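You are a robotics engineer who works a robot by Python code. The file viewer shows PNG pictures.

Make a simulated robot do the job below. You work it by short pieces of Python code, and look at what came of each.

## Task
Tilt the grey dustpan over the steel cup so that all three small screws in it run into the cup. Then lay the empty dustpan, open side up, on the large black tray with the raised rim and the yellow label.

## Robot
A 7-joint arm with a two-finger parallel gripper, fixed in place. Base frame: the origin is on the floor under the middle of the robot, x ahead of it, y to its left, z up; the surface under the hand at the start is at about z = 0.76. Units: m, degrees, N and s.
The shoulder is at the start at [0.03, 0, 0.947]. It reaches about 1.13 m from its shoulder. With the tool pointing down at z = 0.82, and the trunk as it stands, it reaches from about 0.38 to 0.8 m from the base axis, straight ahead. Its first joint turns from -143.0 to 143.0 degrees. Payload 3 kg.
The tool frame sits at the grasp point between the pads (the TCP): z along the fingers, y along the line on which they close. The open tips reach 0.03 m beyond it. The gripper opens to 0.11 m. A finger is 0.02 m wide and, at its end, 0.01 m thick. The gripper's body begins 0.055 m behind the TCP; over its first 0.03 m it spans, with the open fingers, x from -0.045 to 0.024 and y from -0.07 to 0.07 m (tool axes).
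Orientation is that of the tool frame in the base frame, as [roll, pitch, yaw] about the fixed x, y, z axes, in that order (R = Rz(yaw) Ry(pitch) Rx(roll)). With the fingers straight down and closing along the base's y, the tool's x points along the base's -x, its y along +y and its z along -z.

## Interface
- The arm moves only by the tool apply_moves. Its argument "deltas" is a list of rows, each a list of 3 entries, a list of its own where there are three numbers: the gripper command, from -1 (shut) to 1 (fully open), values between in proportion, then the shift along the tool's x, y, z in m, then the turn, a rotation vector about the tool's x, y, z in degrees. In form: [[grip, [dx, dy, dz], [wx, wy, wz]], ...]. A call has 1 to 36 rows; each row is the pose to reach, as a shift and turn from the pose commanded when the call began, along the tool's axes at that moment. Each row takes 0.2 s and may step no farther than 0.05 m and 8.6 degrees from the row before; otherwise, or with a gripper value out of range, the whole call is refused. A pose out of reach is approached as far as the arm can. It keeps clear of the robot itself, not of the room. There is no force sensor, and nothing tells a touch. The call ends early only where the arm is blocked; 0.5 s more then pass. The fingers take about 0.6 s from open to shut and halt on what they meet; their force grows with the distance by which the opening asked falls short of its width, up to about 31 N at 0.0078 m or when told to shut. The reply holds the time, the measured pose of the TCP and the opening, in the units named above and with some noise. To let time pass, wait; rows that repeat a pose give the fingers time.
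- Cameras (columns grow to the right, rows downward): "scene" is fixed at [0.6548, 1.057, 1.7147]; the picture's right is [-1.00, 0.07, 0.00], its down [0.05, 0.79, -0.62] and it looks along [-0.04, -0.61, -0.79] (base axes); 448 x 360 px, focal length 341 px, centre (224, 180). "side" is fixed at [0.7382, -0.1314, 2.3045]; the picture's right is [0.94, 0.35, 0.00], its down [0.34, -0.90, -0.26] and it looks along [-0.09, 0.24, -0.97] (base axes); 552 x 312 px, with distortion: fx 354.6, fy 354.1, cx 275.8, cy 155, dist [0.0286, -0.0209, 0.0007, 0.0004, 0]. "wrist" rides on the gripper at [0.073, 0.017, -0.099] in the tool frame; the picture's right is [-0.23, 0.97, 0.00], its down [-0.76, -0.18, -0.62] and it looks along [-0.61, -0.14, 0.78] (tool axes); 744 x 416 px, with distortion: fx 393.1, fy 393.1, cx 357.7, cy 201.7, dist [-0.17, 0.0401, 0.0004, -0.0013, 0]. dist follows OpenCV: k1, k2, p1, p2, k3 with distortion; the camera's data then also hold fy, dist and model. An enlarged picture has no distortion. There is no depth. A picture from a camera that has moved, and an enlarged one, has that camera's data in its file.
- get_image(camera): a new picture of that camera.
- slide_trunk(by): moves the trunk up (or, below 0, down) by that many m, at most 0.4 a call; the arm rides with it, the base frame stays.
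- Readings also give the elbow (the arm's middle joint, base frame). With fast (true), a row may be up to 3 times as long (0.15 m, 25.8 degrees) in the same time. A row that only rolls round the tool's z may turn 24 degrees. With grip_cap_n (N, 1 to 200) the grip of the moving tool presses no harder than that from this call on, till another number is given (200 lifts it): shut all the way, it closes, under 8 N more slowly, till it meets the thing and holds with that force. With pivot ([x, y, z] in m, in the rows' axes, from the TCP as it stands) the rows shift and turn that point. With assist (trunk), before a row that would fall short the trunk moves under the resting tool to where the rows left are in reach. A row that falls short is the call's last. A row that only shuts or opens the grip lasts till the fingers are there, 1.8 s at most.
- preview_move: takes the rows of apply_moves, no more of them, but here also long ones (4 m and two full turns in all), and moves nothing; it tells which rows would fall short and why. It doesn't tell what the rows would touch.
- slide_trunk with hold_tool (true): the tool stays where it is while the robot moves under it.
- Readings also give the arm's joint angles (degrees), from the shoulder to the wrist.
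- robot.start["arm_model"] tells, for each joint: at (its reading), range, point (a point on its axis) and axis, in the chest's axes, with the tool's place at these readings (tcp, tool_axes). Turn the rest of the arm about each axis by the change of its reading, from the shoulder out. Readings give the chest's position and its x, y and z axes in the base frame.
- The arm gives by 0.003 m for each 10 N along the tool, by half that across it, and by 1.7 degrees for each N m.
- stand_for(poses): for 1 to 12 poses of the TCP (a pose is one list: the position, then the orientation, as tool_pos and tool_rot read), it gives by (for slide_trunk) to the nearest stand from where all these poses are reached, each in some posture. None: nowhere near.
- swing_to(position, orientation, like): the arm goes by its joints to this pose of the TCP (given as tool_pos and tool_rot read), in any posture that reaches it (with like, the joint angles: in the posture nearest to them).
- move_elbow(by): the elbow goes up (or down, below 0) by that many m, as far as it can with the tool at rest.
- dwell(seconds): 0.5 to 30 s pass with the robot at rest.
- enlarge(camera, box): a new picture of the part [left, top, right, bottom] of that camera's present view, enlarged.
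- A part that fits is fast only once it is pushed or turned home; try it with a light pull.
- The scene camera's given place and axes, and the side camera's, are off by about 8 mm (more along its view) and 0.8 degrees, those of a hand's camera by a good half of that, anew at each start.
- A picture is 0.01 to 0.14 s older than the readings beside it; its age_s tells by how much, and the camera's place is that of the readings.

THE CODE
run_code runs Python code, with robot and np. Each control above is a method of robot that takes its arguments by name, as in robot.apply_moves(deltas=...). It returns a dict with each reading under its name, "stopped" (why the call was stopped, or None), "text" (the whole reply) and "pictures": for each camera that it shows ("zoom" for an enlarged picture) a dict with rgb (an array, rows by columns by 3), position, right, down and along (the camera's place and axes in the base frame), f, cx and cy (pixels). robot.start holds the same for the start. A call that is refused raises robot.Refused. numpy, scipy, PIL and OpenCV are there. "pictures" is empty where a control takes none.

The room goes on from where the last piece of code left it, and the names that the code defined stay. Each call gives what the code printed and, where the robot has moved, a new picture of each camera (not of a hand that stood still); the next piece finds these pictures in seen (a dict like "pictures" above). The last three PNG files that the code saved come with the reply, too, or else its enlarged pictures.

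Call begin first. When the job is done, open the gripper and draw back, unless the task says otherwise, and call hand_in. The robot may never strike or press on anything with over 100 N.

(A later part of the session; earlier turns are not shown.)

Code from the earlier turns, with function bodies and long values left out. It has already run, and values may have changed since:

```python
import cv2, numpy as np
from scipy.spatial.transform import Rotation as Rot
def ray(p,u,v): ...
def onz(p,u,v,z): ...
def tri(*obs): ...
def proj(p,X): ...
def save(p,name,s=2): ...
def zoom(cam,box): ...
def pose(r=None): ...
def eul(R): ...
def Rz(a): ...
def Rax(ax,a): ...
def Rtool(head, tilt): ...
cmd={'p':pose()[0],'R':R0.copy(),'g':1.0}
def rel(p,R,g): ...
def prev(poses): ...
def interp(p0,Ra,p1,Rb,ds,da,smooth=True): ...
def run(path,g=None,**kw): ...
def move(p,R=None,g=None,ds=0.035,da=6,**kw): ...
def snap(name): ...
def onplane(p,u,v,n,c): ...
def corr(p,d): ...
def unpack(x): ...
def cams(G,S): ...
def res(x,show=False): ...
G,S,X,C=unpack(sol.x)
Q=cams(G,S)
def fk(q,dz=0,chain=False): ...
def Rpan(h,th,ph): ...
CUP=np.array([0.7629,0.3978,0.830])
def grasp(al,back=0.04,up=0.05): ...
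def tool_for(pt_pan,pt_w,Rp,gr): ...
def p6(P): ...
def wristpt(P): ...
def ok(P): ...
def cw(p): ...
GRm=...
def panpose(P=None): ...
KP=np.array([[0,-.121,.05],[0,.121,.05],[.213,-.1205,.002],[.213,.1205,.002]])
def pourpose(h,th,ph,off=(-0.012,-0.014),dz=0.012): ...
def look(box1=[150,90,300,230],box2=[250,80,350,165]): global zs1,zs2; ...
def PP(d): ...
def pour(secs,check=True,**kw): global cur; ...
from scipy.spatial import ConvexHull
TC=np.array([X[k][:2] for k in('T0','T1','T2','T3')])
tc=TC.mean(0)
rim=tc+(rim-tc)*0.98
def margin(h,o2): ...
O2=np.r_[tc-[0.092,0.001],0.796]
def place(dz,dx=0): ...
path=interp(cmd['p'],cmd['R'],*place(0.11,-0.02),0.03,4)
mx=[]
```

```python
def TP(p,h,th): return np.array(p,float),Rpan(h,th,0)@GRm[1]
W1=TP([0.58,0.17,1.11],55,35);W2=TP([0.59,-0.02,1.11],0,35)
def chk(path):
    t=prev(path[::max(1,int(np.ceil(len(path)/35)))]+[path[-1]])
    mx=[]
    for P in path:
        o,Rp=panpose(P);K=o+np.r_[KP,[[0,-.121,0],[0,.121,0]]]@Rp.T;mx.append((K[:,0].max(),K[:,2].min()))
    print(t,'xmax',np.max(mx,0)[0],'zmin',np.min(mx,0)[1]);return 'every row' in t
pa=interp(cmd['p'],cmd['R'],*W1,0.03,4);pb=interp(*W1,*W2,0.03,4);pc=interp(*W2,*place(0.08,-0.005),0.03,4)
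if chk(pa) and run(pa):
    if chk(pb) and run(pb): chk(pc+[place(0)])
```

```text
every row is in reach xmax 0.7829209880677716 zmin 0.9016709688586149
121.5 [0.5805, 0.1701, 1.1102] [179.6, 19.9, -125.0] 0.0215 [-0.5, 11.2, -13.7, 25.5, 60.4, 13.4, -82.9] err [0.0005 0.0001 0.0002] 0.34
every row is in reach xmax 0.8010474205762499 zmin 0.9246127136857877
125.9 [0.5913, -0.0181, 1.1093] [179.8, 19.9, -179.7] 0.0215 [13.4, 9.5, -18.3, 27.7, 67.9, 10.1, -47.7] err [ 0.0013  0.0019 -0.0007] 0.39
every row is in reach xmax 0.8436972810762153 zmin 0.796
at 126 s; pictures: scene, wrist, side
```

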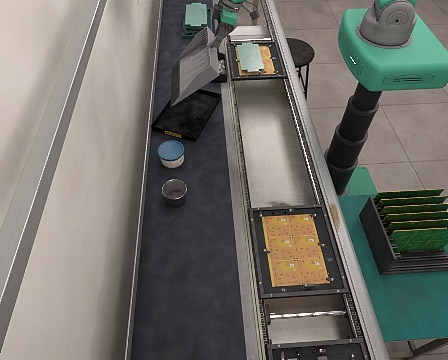

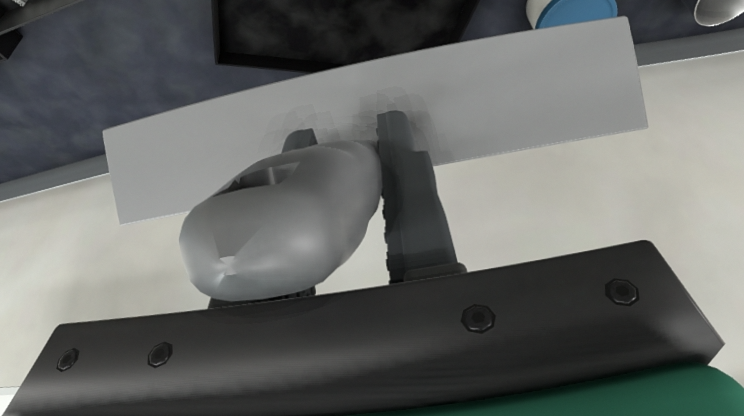

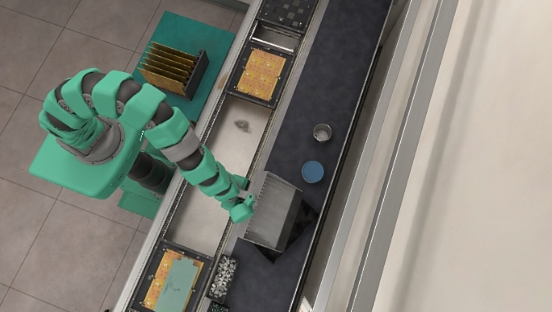

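```python
pc=interp(*W2,*place(0.08,-0.005),0.02,3)
if run(pc):
    pd=interp(cmd['p'],cmd['R'],*place(0.03),0.012,3)
    if chk(pd+[place(-0.002)]): run(pd)
look([140,55,260,160],[205,165,335,275])
```

```text
130.2 [0.5864, -0.0278, 0.9275] [179.9, 54.9, -179.7] 0.0215 [2.7, 21.0, 30.1, 34.7, -28.3, -21.3, -46.6] err [0.0012 0.     0.0007] 0.34
every row is in reach xmax 0.8436972810762153 zmin 0.794
132.0 [0.5913, -0.0291, 0.8769] [179.9, 54.7, -179.5] 0.0215 [-2.5, 23.4, 28.8, 32.5, -31.0, -21.8, -36.5] err [ 0.0011 -0.0013  0.0001] 0.61
scene [[504.0, 130.0], [523.0, 398.0], [161.0, 214.0], [142.0, 484.0]]
side [[424.0, 449.0], [546.0, 117.0], [716.0, 556.0], [824.0, 228.0]]
at 132 s; pictures: scene, wrist, side, a.png, b.png
```

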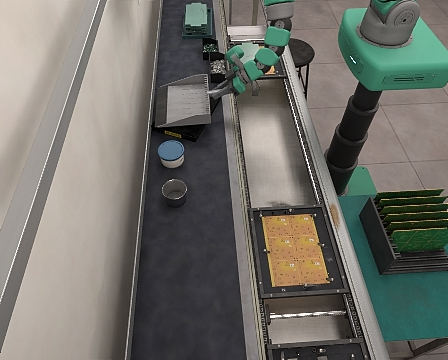

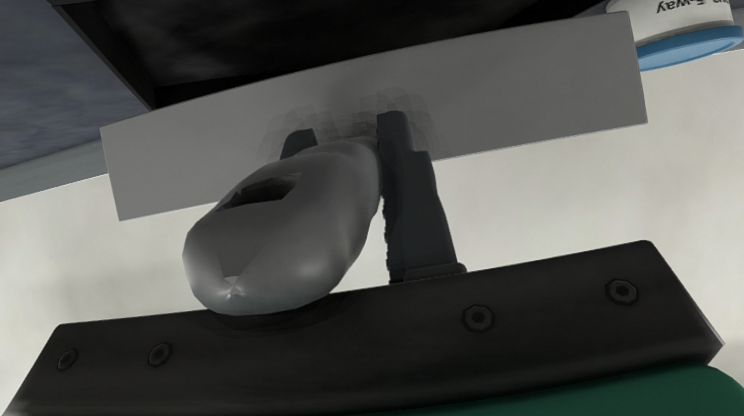

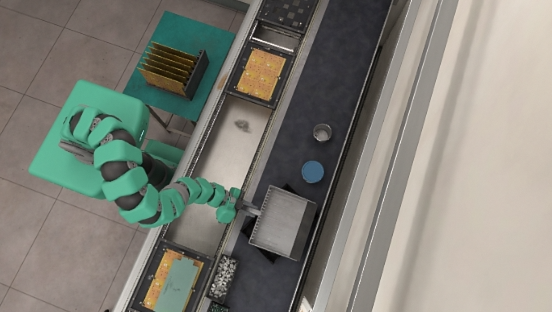

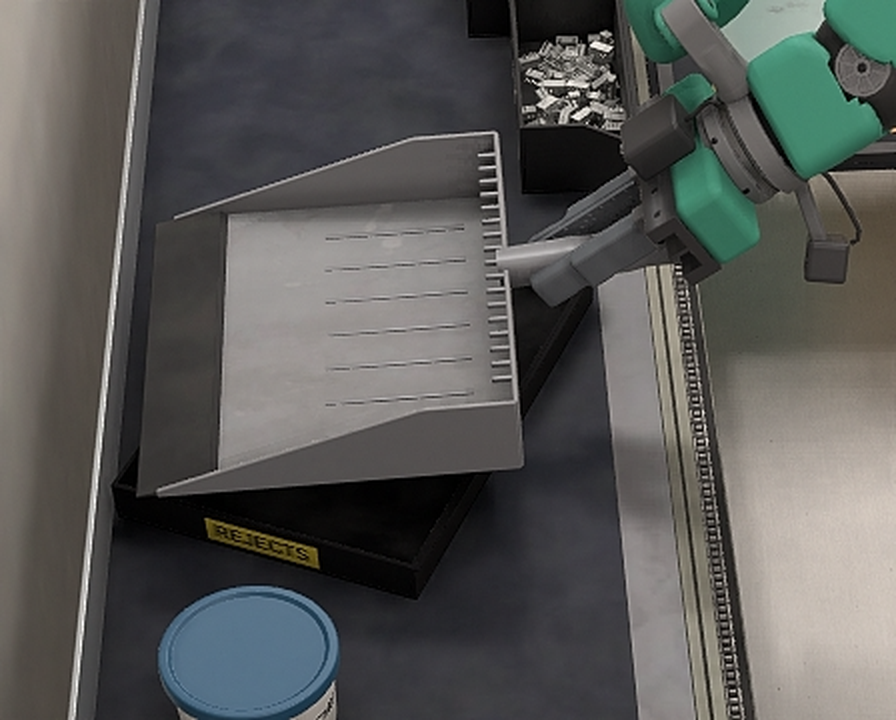

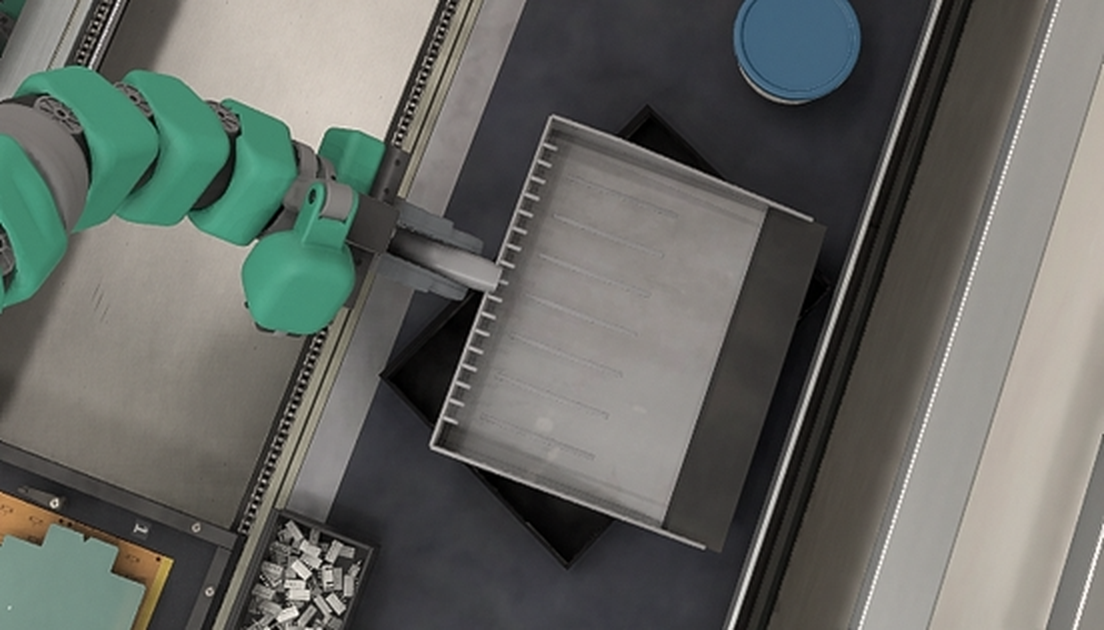

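```python
pts=[]
for nm,s_,d_ in (('backR',(497,132),(430,447)),('backL',(517,400),(551,115)),('lipR',(157,224),(721,552)),('lipL',(137,496),(826,226))):
    Xc,e=tri((zs1,s_[0]/2,s_[1]/2),(zs2,d_[0]/2,d_[1]/2));print(nm,Xc,e);pts.append(Xc)
pts=np.array(pts)
Rf,_=Rot.align_vectors(pts-pts.mean(0),KP-KP.mean(0));print(Rf.as_euler('xyz',degrees=True),pts.mean(0)-Rf.apply(KP.mean(0)))
for k in('T0','T1','T2','T3'): print(k,X[k],(proj(zs1,X[k])*2).round(),(proj(zs2,X[k])*2).round())
```

```text
backR [ 0.6368 -0.1484  0.8766] [0.0003, 0.0003]
backL [0.634  0.0933 0.8772] [0.0002, 0.0002]
lipR [ 0.8486 -0.1449  0.822 ] [0.0003, 0.0003]
lipL [0.8459 0.0952 0.821 ] [0.0009, 0.0009]
[-0.0361  1.9355  0.6965] [ 0.634  -0.0275  0.8268]
T0 [0.6931 0.1376 0.7941] [[419. 573.]] [[648. 106.]]
T1 [0.8663 0.0586 0.7953] [[114. 486.]] [[834. 287.]]
T2 [ 0.7526 -0.1944  0.7956] [[319. 204.]] [[568. 570.]]
T3 [ 0.5789 -0.1148  0.7978] [[597. 269.]] [[380. 375.]]
at 132 s; pictures: none, as the robot has not moved
```

```python
Rpm=Rf.as_matrix();om=pts.mean(0)-Rf.apply(KP.mean(0))
GR2=(Rpm.T@(cmd['p']-om),Rpm.T@cmd['R'])
def place2(z,th=0.2): return tool_for(np.zeros(3),np.array([0.632,-0.029,z]),Rpan(0,th,0),GR2)
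move(*place2(0.803),ds=0.006,da=1)
ims=[snap('p0')['rgb']]
for z in(0.798,0.795,0.793):
    move(*place2(z),ds=0.002,da=1);ims.append(snap('p%d'%(z*1000))['rgb'])
save(np.vstack([np.hstack(ims[:2]),np.hstack(ims[2:])]),'c.png',1)
look([140,55,260,160],[205,165,335,275])
```

```text
133.9 [0.5884, -0.0277, 0.8524] [-179.9, 56.3, 179.6] 0.0215 [-5.4, 25.0, 29.1, 31.7, -33.3, -23.2, -32.0] err [0.0017 0.0011 0.0008] 0.49
134.8 [0.5888, -0.0298, 0.8471] [-179.8, 56.4, 179.7] 0.0215 [-6.0, 25.3, 29.1, 31.5, -33.6, -23.3, -31.2] err [ 0.0021 -0.001   0.0005] 0.44
135.7 [0.5884, -0.0297, 0.8455] [180.0, 56.8, 179.6] 0.0215 [-6.4, 25.5, 29.1, 31.4, -34.0, -23.5, -30.3] err [ 0.0017 -0.0009  0.0019] 0.27
136.4 [0.5882, -0.0297, 0.8454] [179.9, 57.0, 179.5] 0.0215 [-6.5, 25.6, 29.1, 31.3, -34.1, -23.6, -30.1] err [ 0.0015 -0.0009  0.0038] 0.35
scene [[514.0, 170.0], [527.0, 438.0], [173.0, 237.0], [147.0, 506.0]]
side [[419.0, 449.0], [545.0, 125.0], [707.0, 560.0], [819.0, 238.0]]
at 136 s; pictures: scene, wrist, side, c.png, a.png, b.png
```

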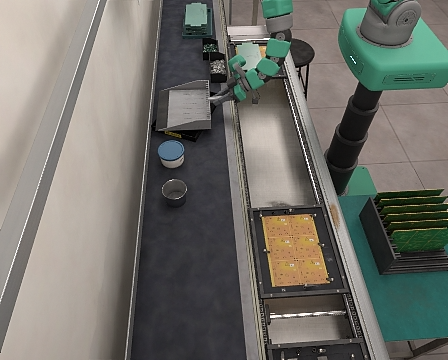

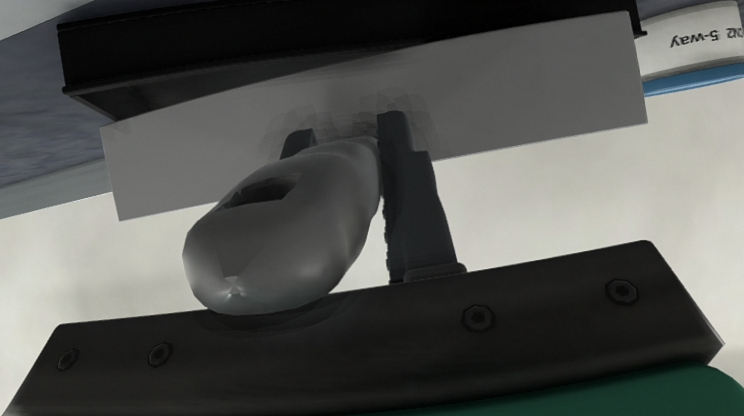

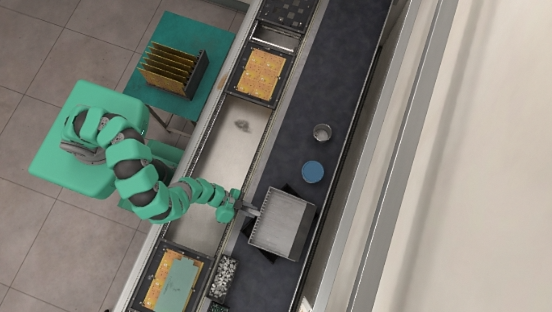

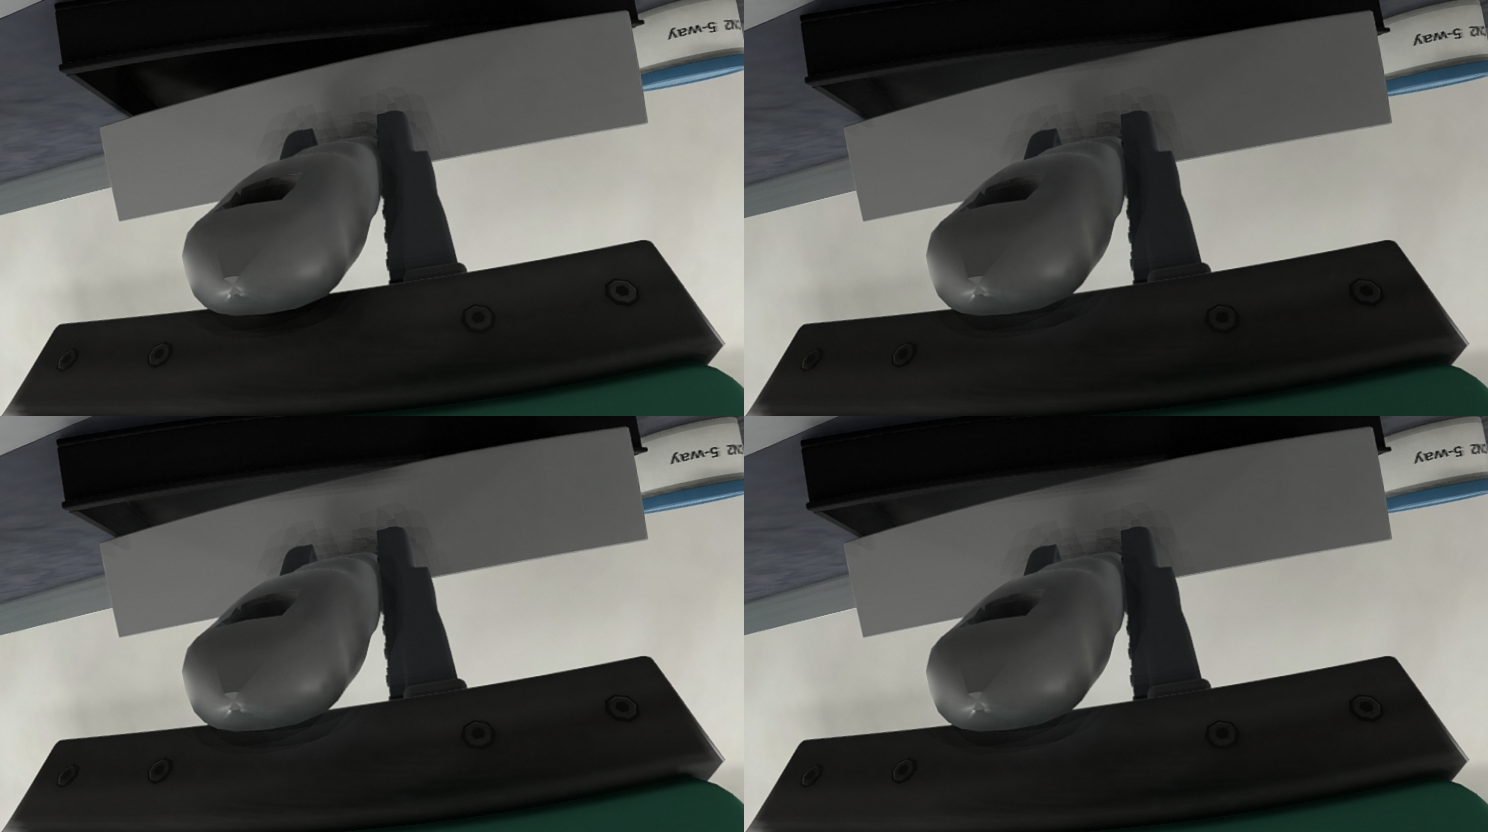

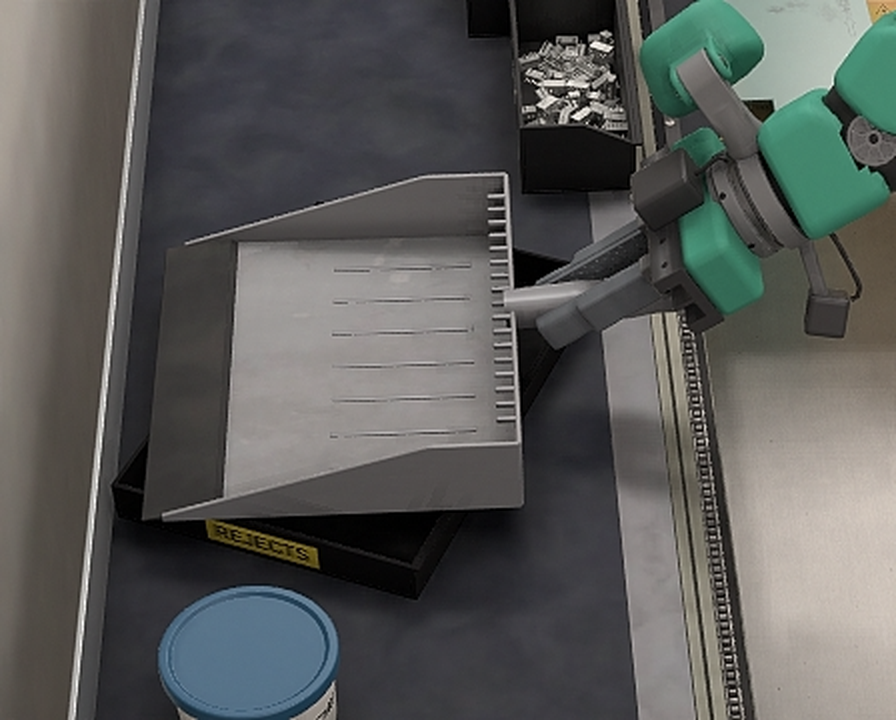

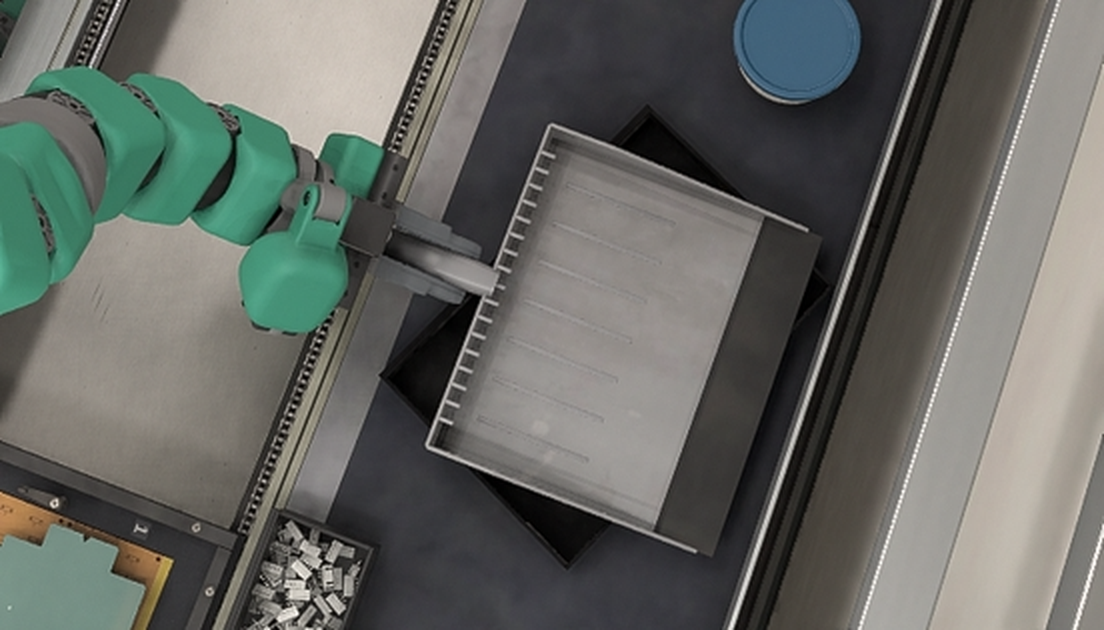

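```python
move(*place2(0.7968),ds=0.002,da=1)
run([(cmd['p'],cmd['R'])]*2,g=-0.5)
run([(cmd['p'],cmd['R'])]*2,g=0.1)
ims=[snap('r0')['rgb']]
up=interp(cmd['p'],cmd['R'],cmd['p']+[-0.005,0,0.09],cmd['R'],0.012,3)
t=prev(up);print(t)
if 'every row' in t: run(up)
look([140,55,260,160],[205,165,335,275])
save(ims[0],'c.png',1)
```

```text
137.1 [0.5884, -0.0296, 0.846] [-180.0, 56.6, 179.6] 0.0215 [-6.3, 25.5, 29.0, 31.4, -33.9, -23.5, -30.5] err [ 0.0017 -0.0008  0.0006] 0.3
138.1 [0.5887, -0.0295, 0.8462] [-180.0, 56.6, 179.6] 0.0278 [-6.2, 25.4, 29.0, 31.4, -33.8, -23.4, -30.6] err [ 0.002  -0.0007  0.0008] 0.3
139.1 [0.5886, -0.0294, 0.8464] [-179.9, 56.7, 179.6] 0.0606 [-6.2, 25.4, 29.0, 31.4, -33.7, -23.4, -30.6] err [ 0.0019 -0.0006  0.001 ] 0.23
every row is in reach
141.8 [0.5835, -0.029, 0.9347] [-179.9, 56.7, 179.6] 0.0606 [5.1, 20.5, 26.0, 35.6, -26.1, -23.1, -42.6] err [ 0.0018 -0.0002 -0.0007] 0.23
scene [[517.0, 41.0], [531.0, 310.0], [159.0, 115.0], [130.0, 386.0]]
side [[402.0, 443.0], [536.0, 100.0], [708.0, 562.0], [827.0, 221.0]]
at 142 s; pictures: scene, wrist, side, a.png, b.png, c.png
```

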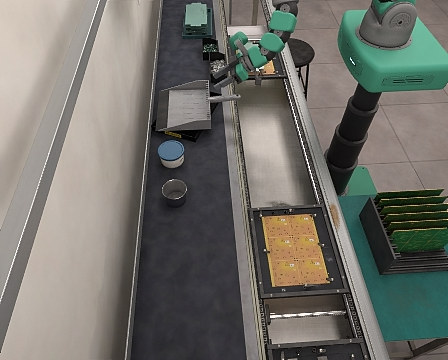

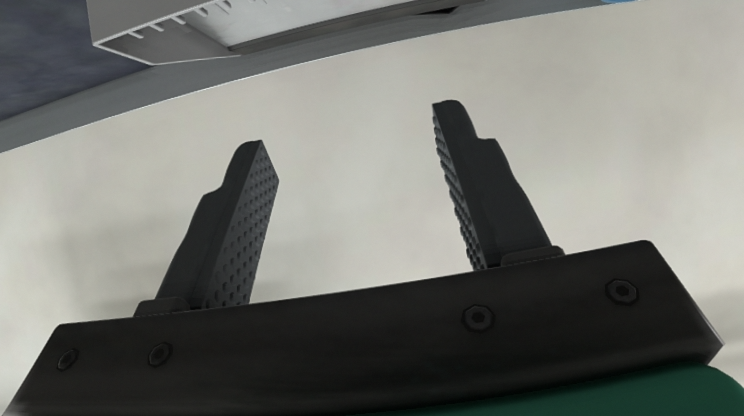

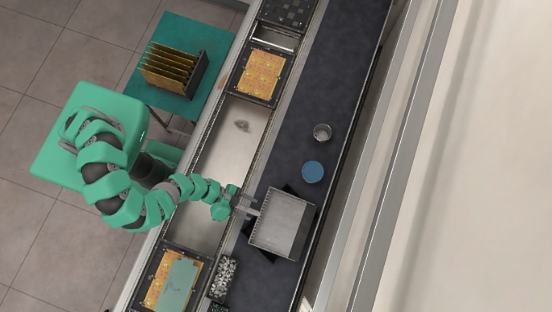

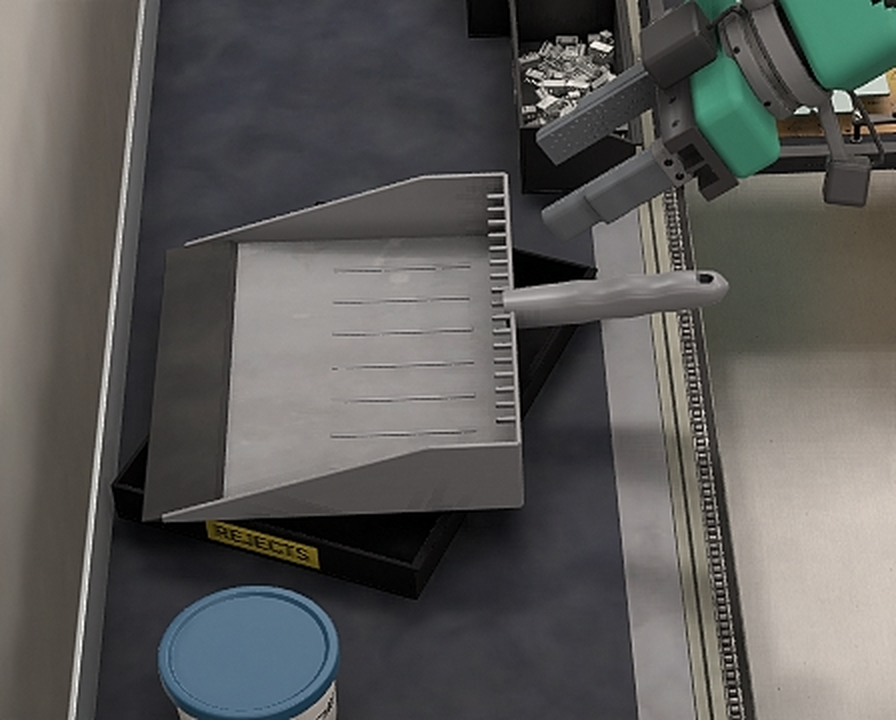

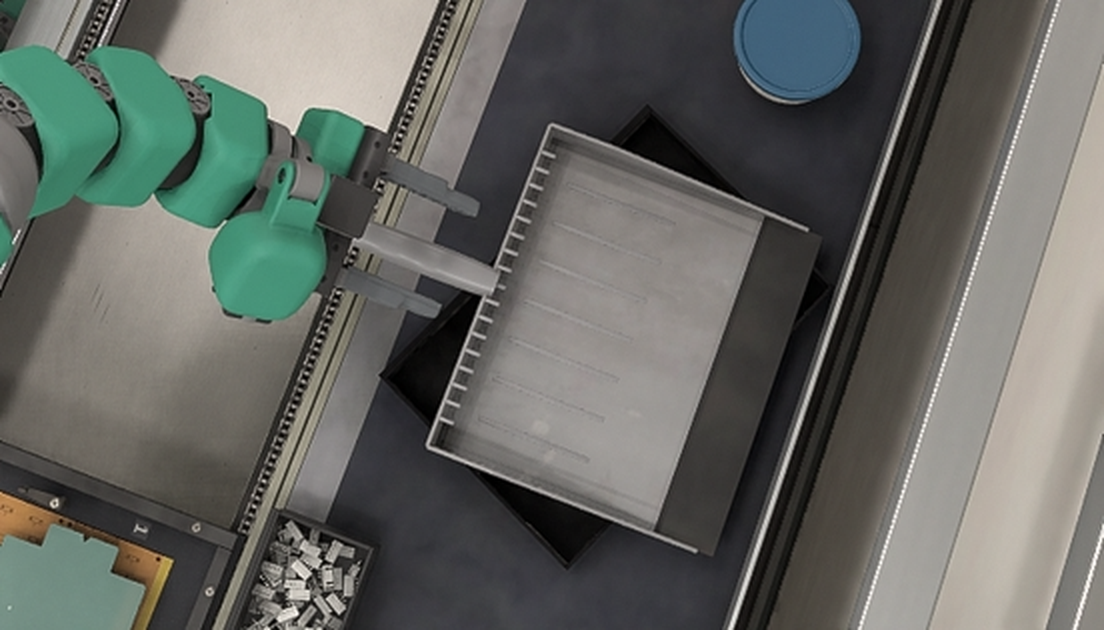

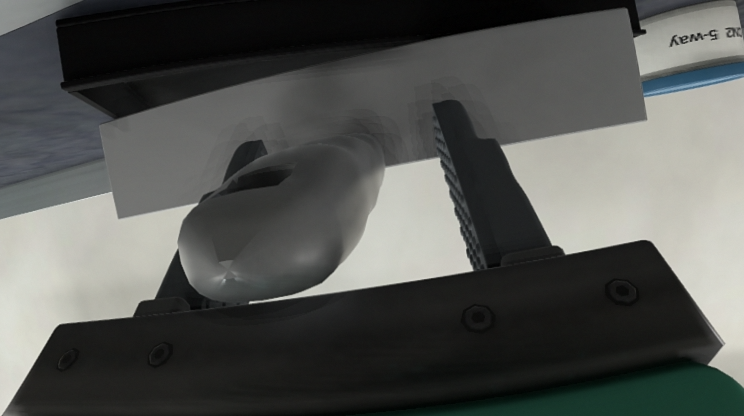

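```python
A=(np.array([0.60,-0.02,1.07]),Rtool(0,10))
pa=interp(cmd['p'],cmd['R'],*A,0.03,5)
t=prev(pa);print(t)
if 'every row' in t and run(pa,g=1):
    for B in [(np.array([0.68,0.37,1.03]),Rtool(130,0)),(np.array([0.67,0.35,1.03]),Rtool(120,0)),(np.array([0.66,0.34,1.03]),Rtool(100,0))]:
        pb=interp(cmd['p'],cmd['R'],*B,0.04,7)
        t=prev(pb[:35]+[pb[-1]]);print(t)
        if 'every row' in t:
            run(pb);break
    p=cw(snap('c1'));u,v=proj(p,CUP-[0,0,0.03])[0];print(u,v)
    save(zoom('wrist',[int(u-90),max(0,int(v-70)),int(u+90),max(0,int(v-70))+140]),'a.png',1.8)
    save(zoom('side',[305,117,340,147]),'b.png',2)
```

```text
every row is in reach
145.2 [0.6024, -0.019, 1.0717] [-179.8, 9.8, -179.7] 0.1096 [14.8, 12.6, -16.0, 24.2, 40.7, 12.4, -24.0] err [0.0024 0.001  0.0017] 0.39
every row is in reach
151.3 [0.6803, 0.3707, 1.03] [-179.9, 0.0, -50.1] 0.1096 [-5.7, 30.6, -16.4, -2.3, -0.9, 32.5, -91.7] err [0.0003 0.0007 0.    ] 0.14
246.65815949394903 -0.5434821711604627
at 151 s; pictures: scene, wrist, side, a.png, b.png
```

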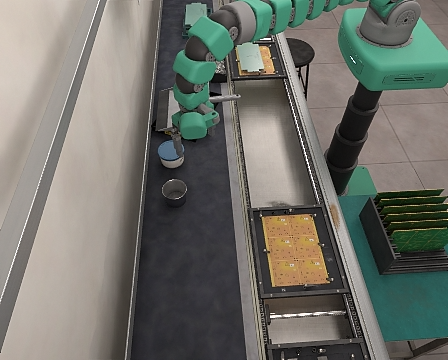

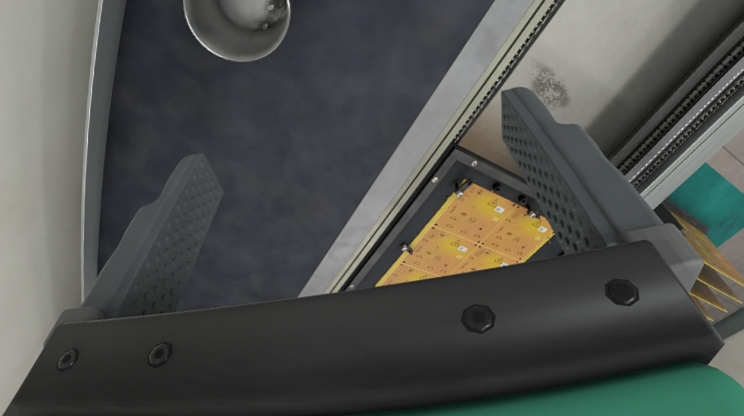

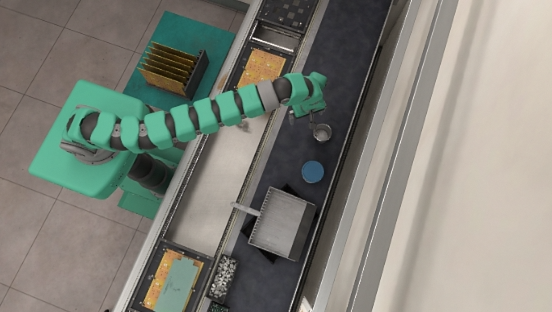

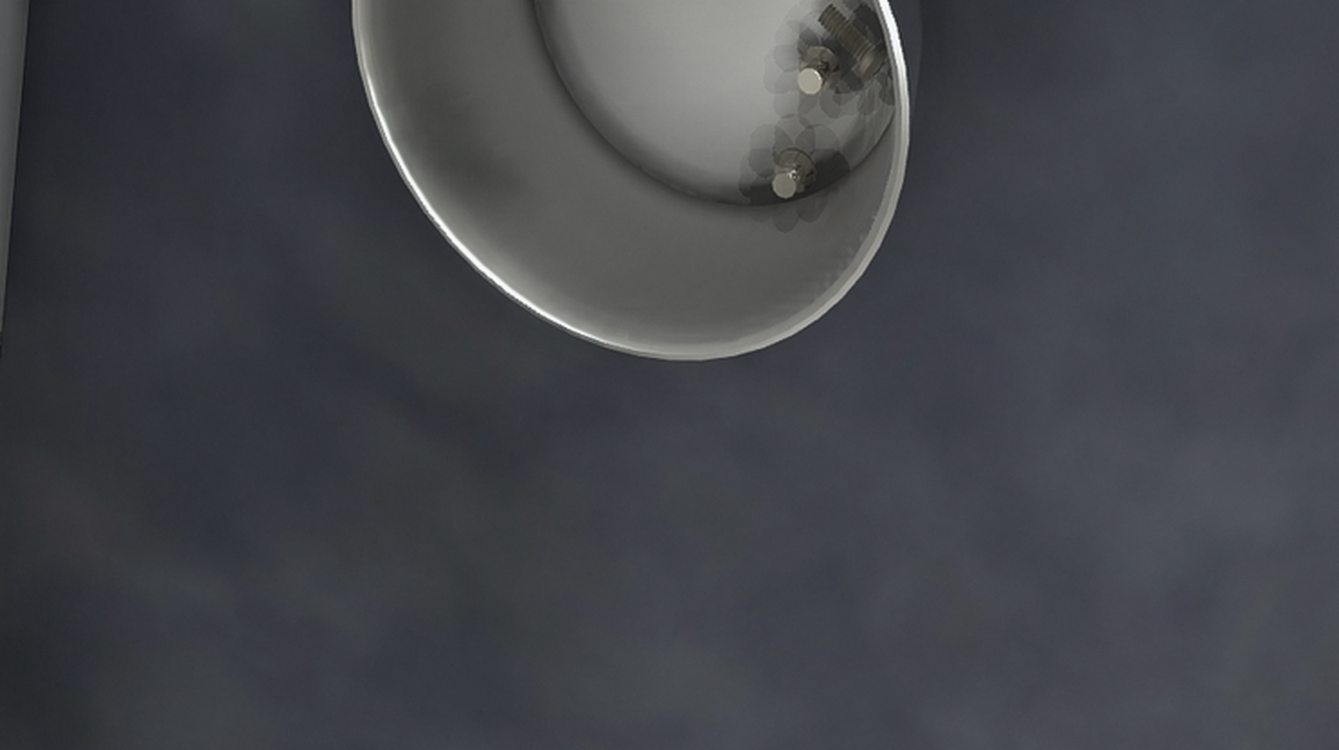

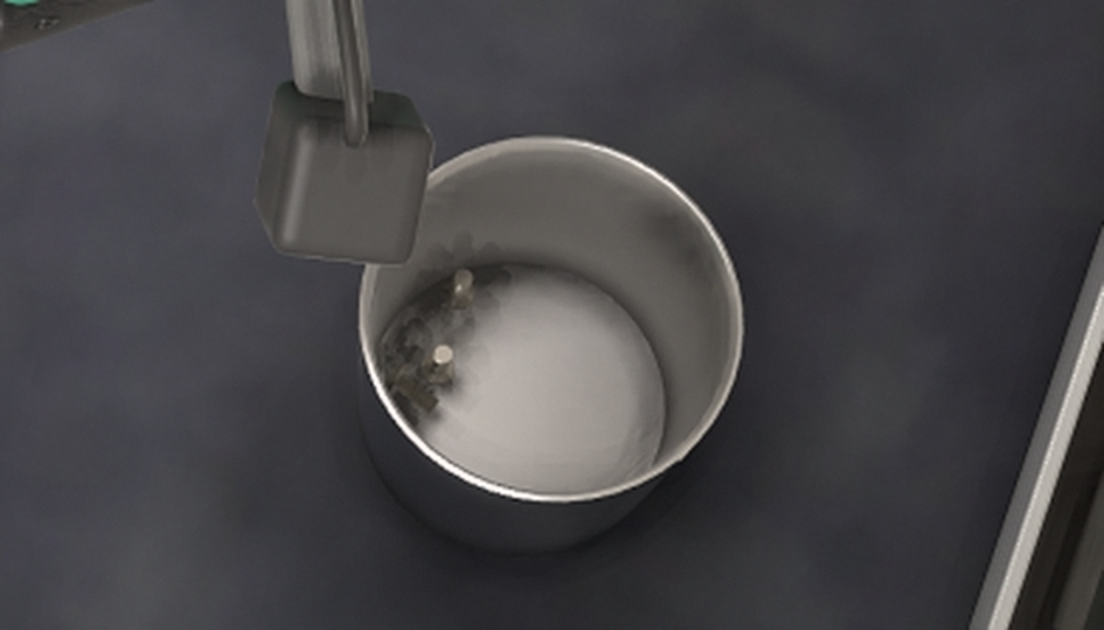

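```python
save(zoom('wrist',[240,0,305,40]),'a.png',1.5)
B=(np.array([0.52,0.25,1.13]),Rtool(60,0))
pb=interp(cmd['p'],cmd['R'],*B,0.04,7)
t=prev(pb);print(t)
if 'every row' in t: run(pb)
robot.dwell(seconds=3)
save(zoom('scene',[140,55,260,160]),'b.png',2)
save(zoom('side',[200,100,360,290]),'c.png',2)
```

```text
every row is in reach
154.8 [0.5204, 0.2501, 1.1322] [179.6, 0.0, -119.7] 0.1096 [-9.1, 11.5, -18.4, 21.3, 35.3, 19.9, -48.0] err [0.0004 0.0001 0.0022] 0.5
at 158 s; pictures: scene, wrist, side, a.png, b.png, c.png
```

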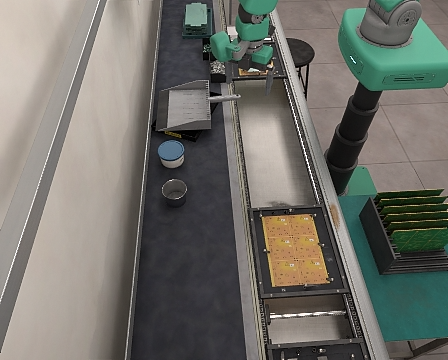

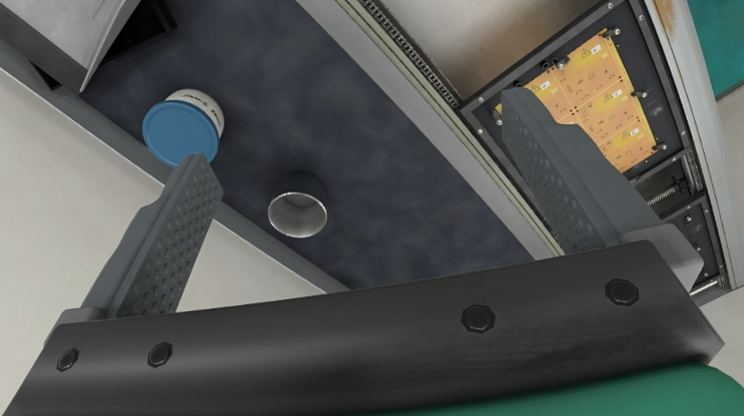

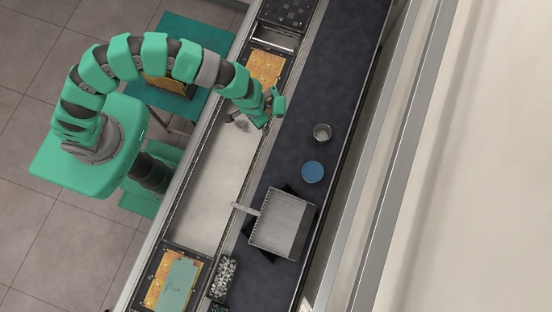

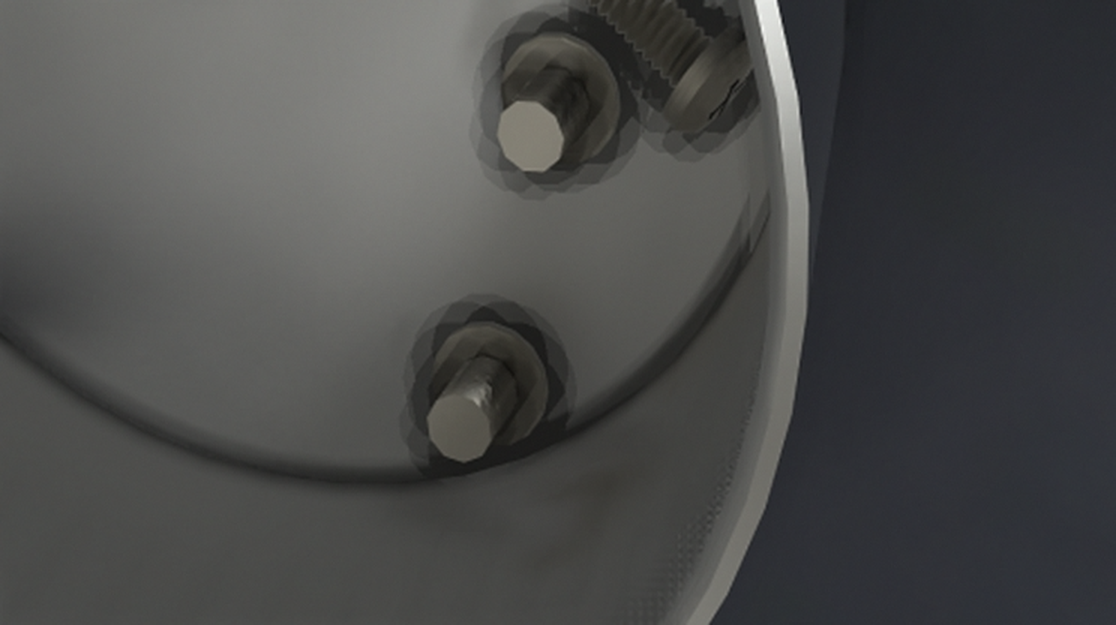

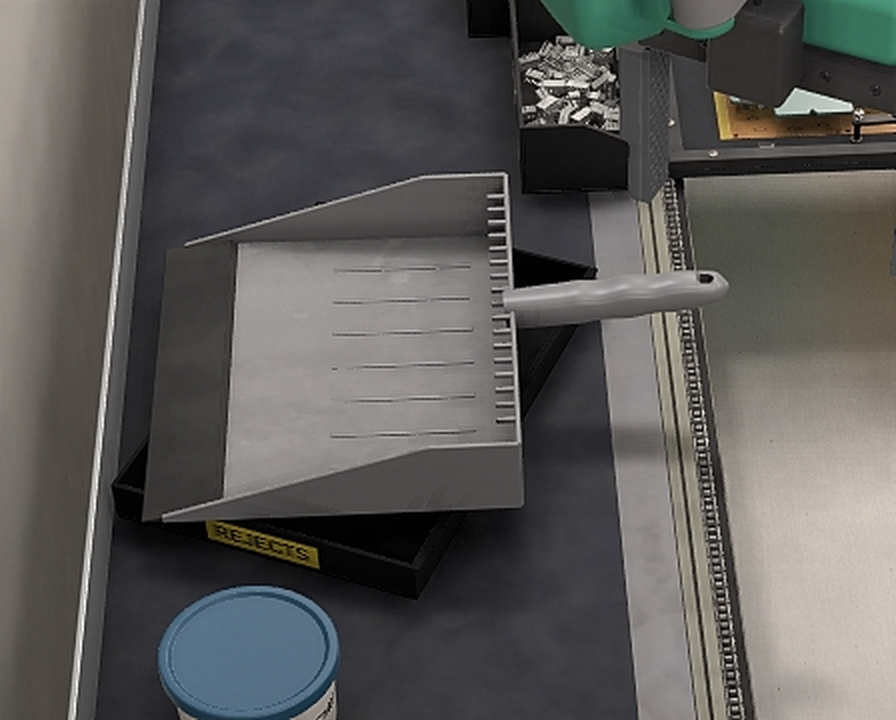

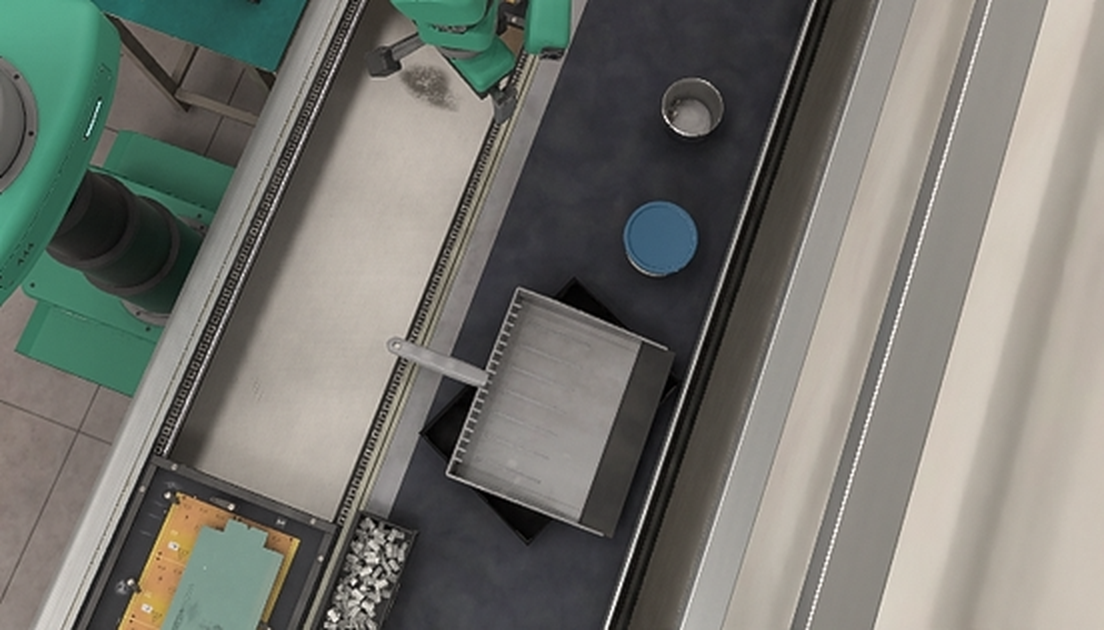

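Request:
hand_in()

```text
Handed in.
```

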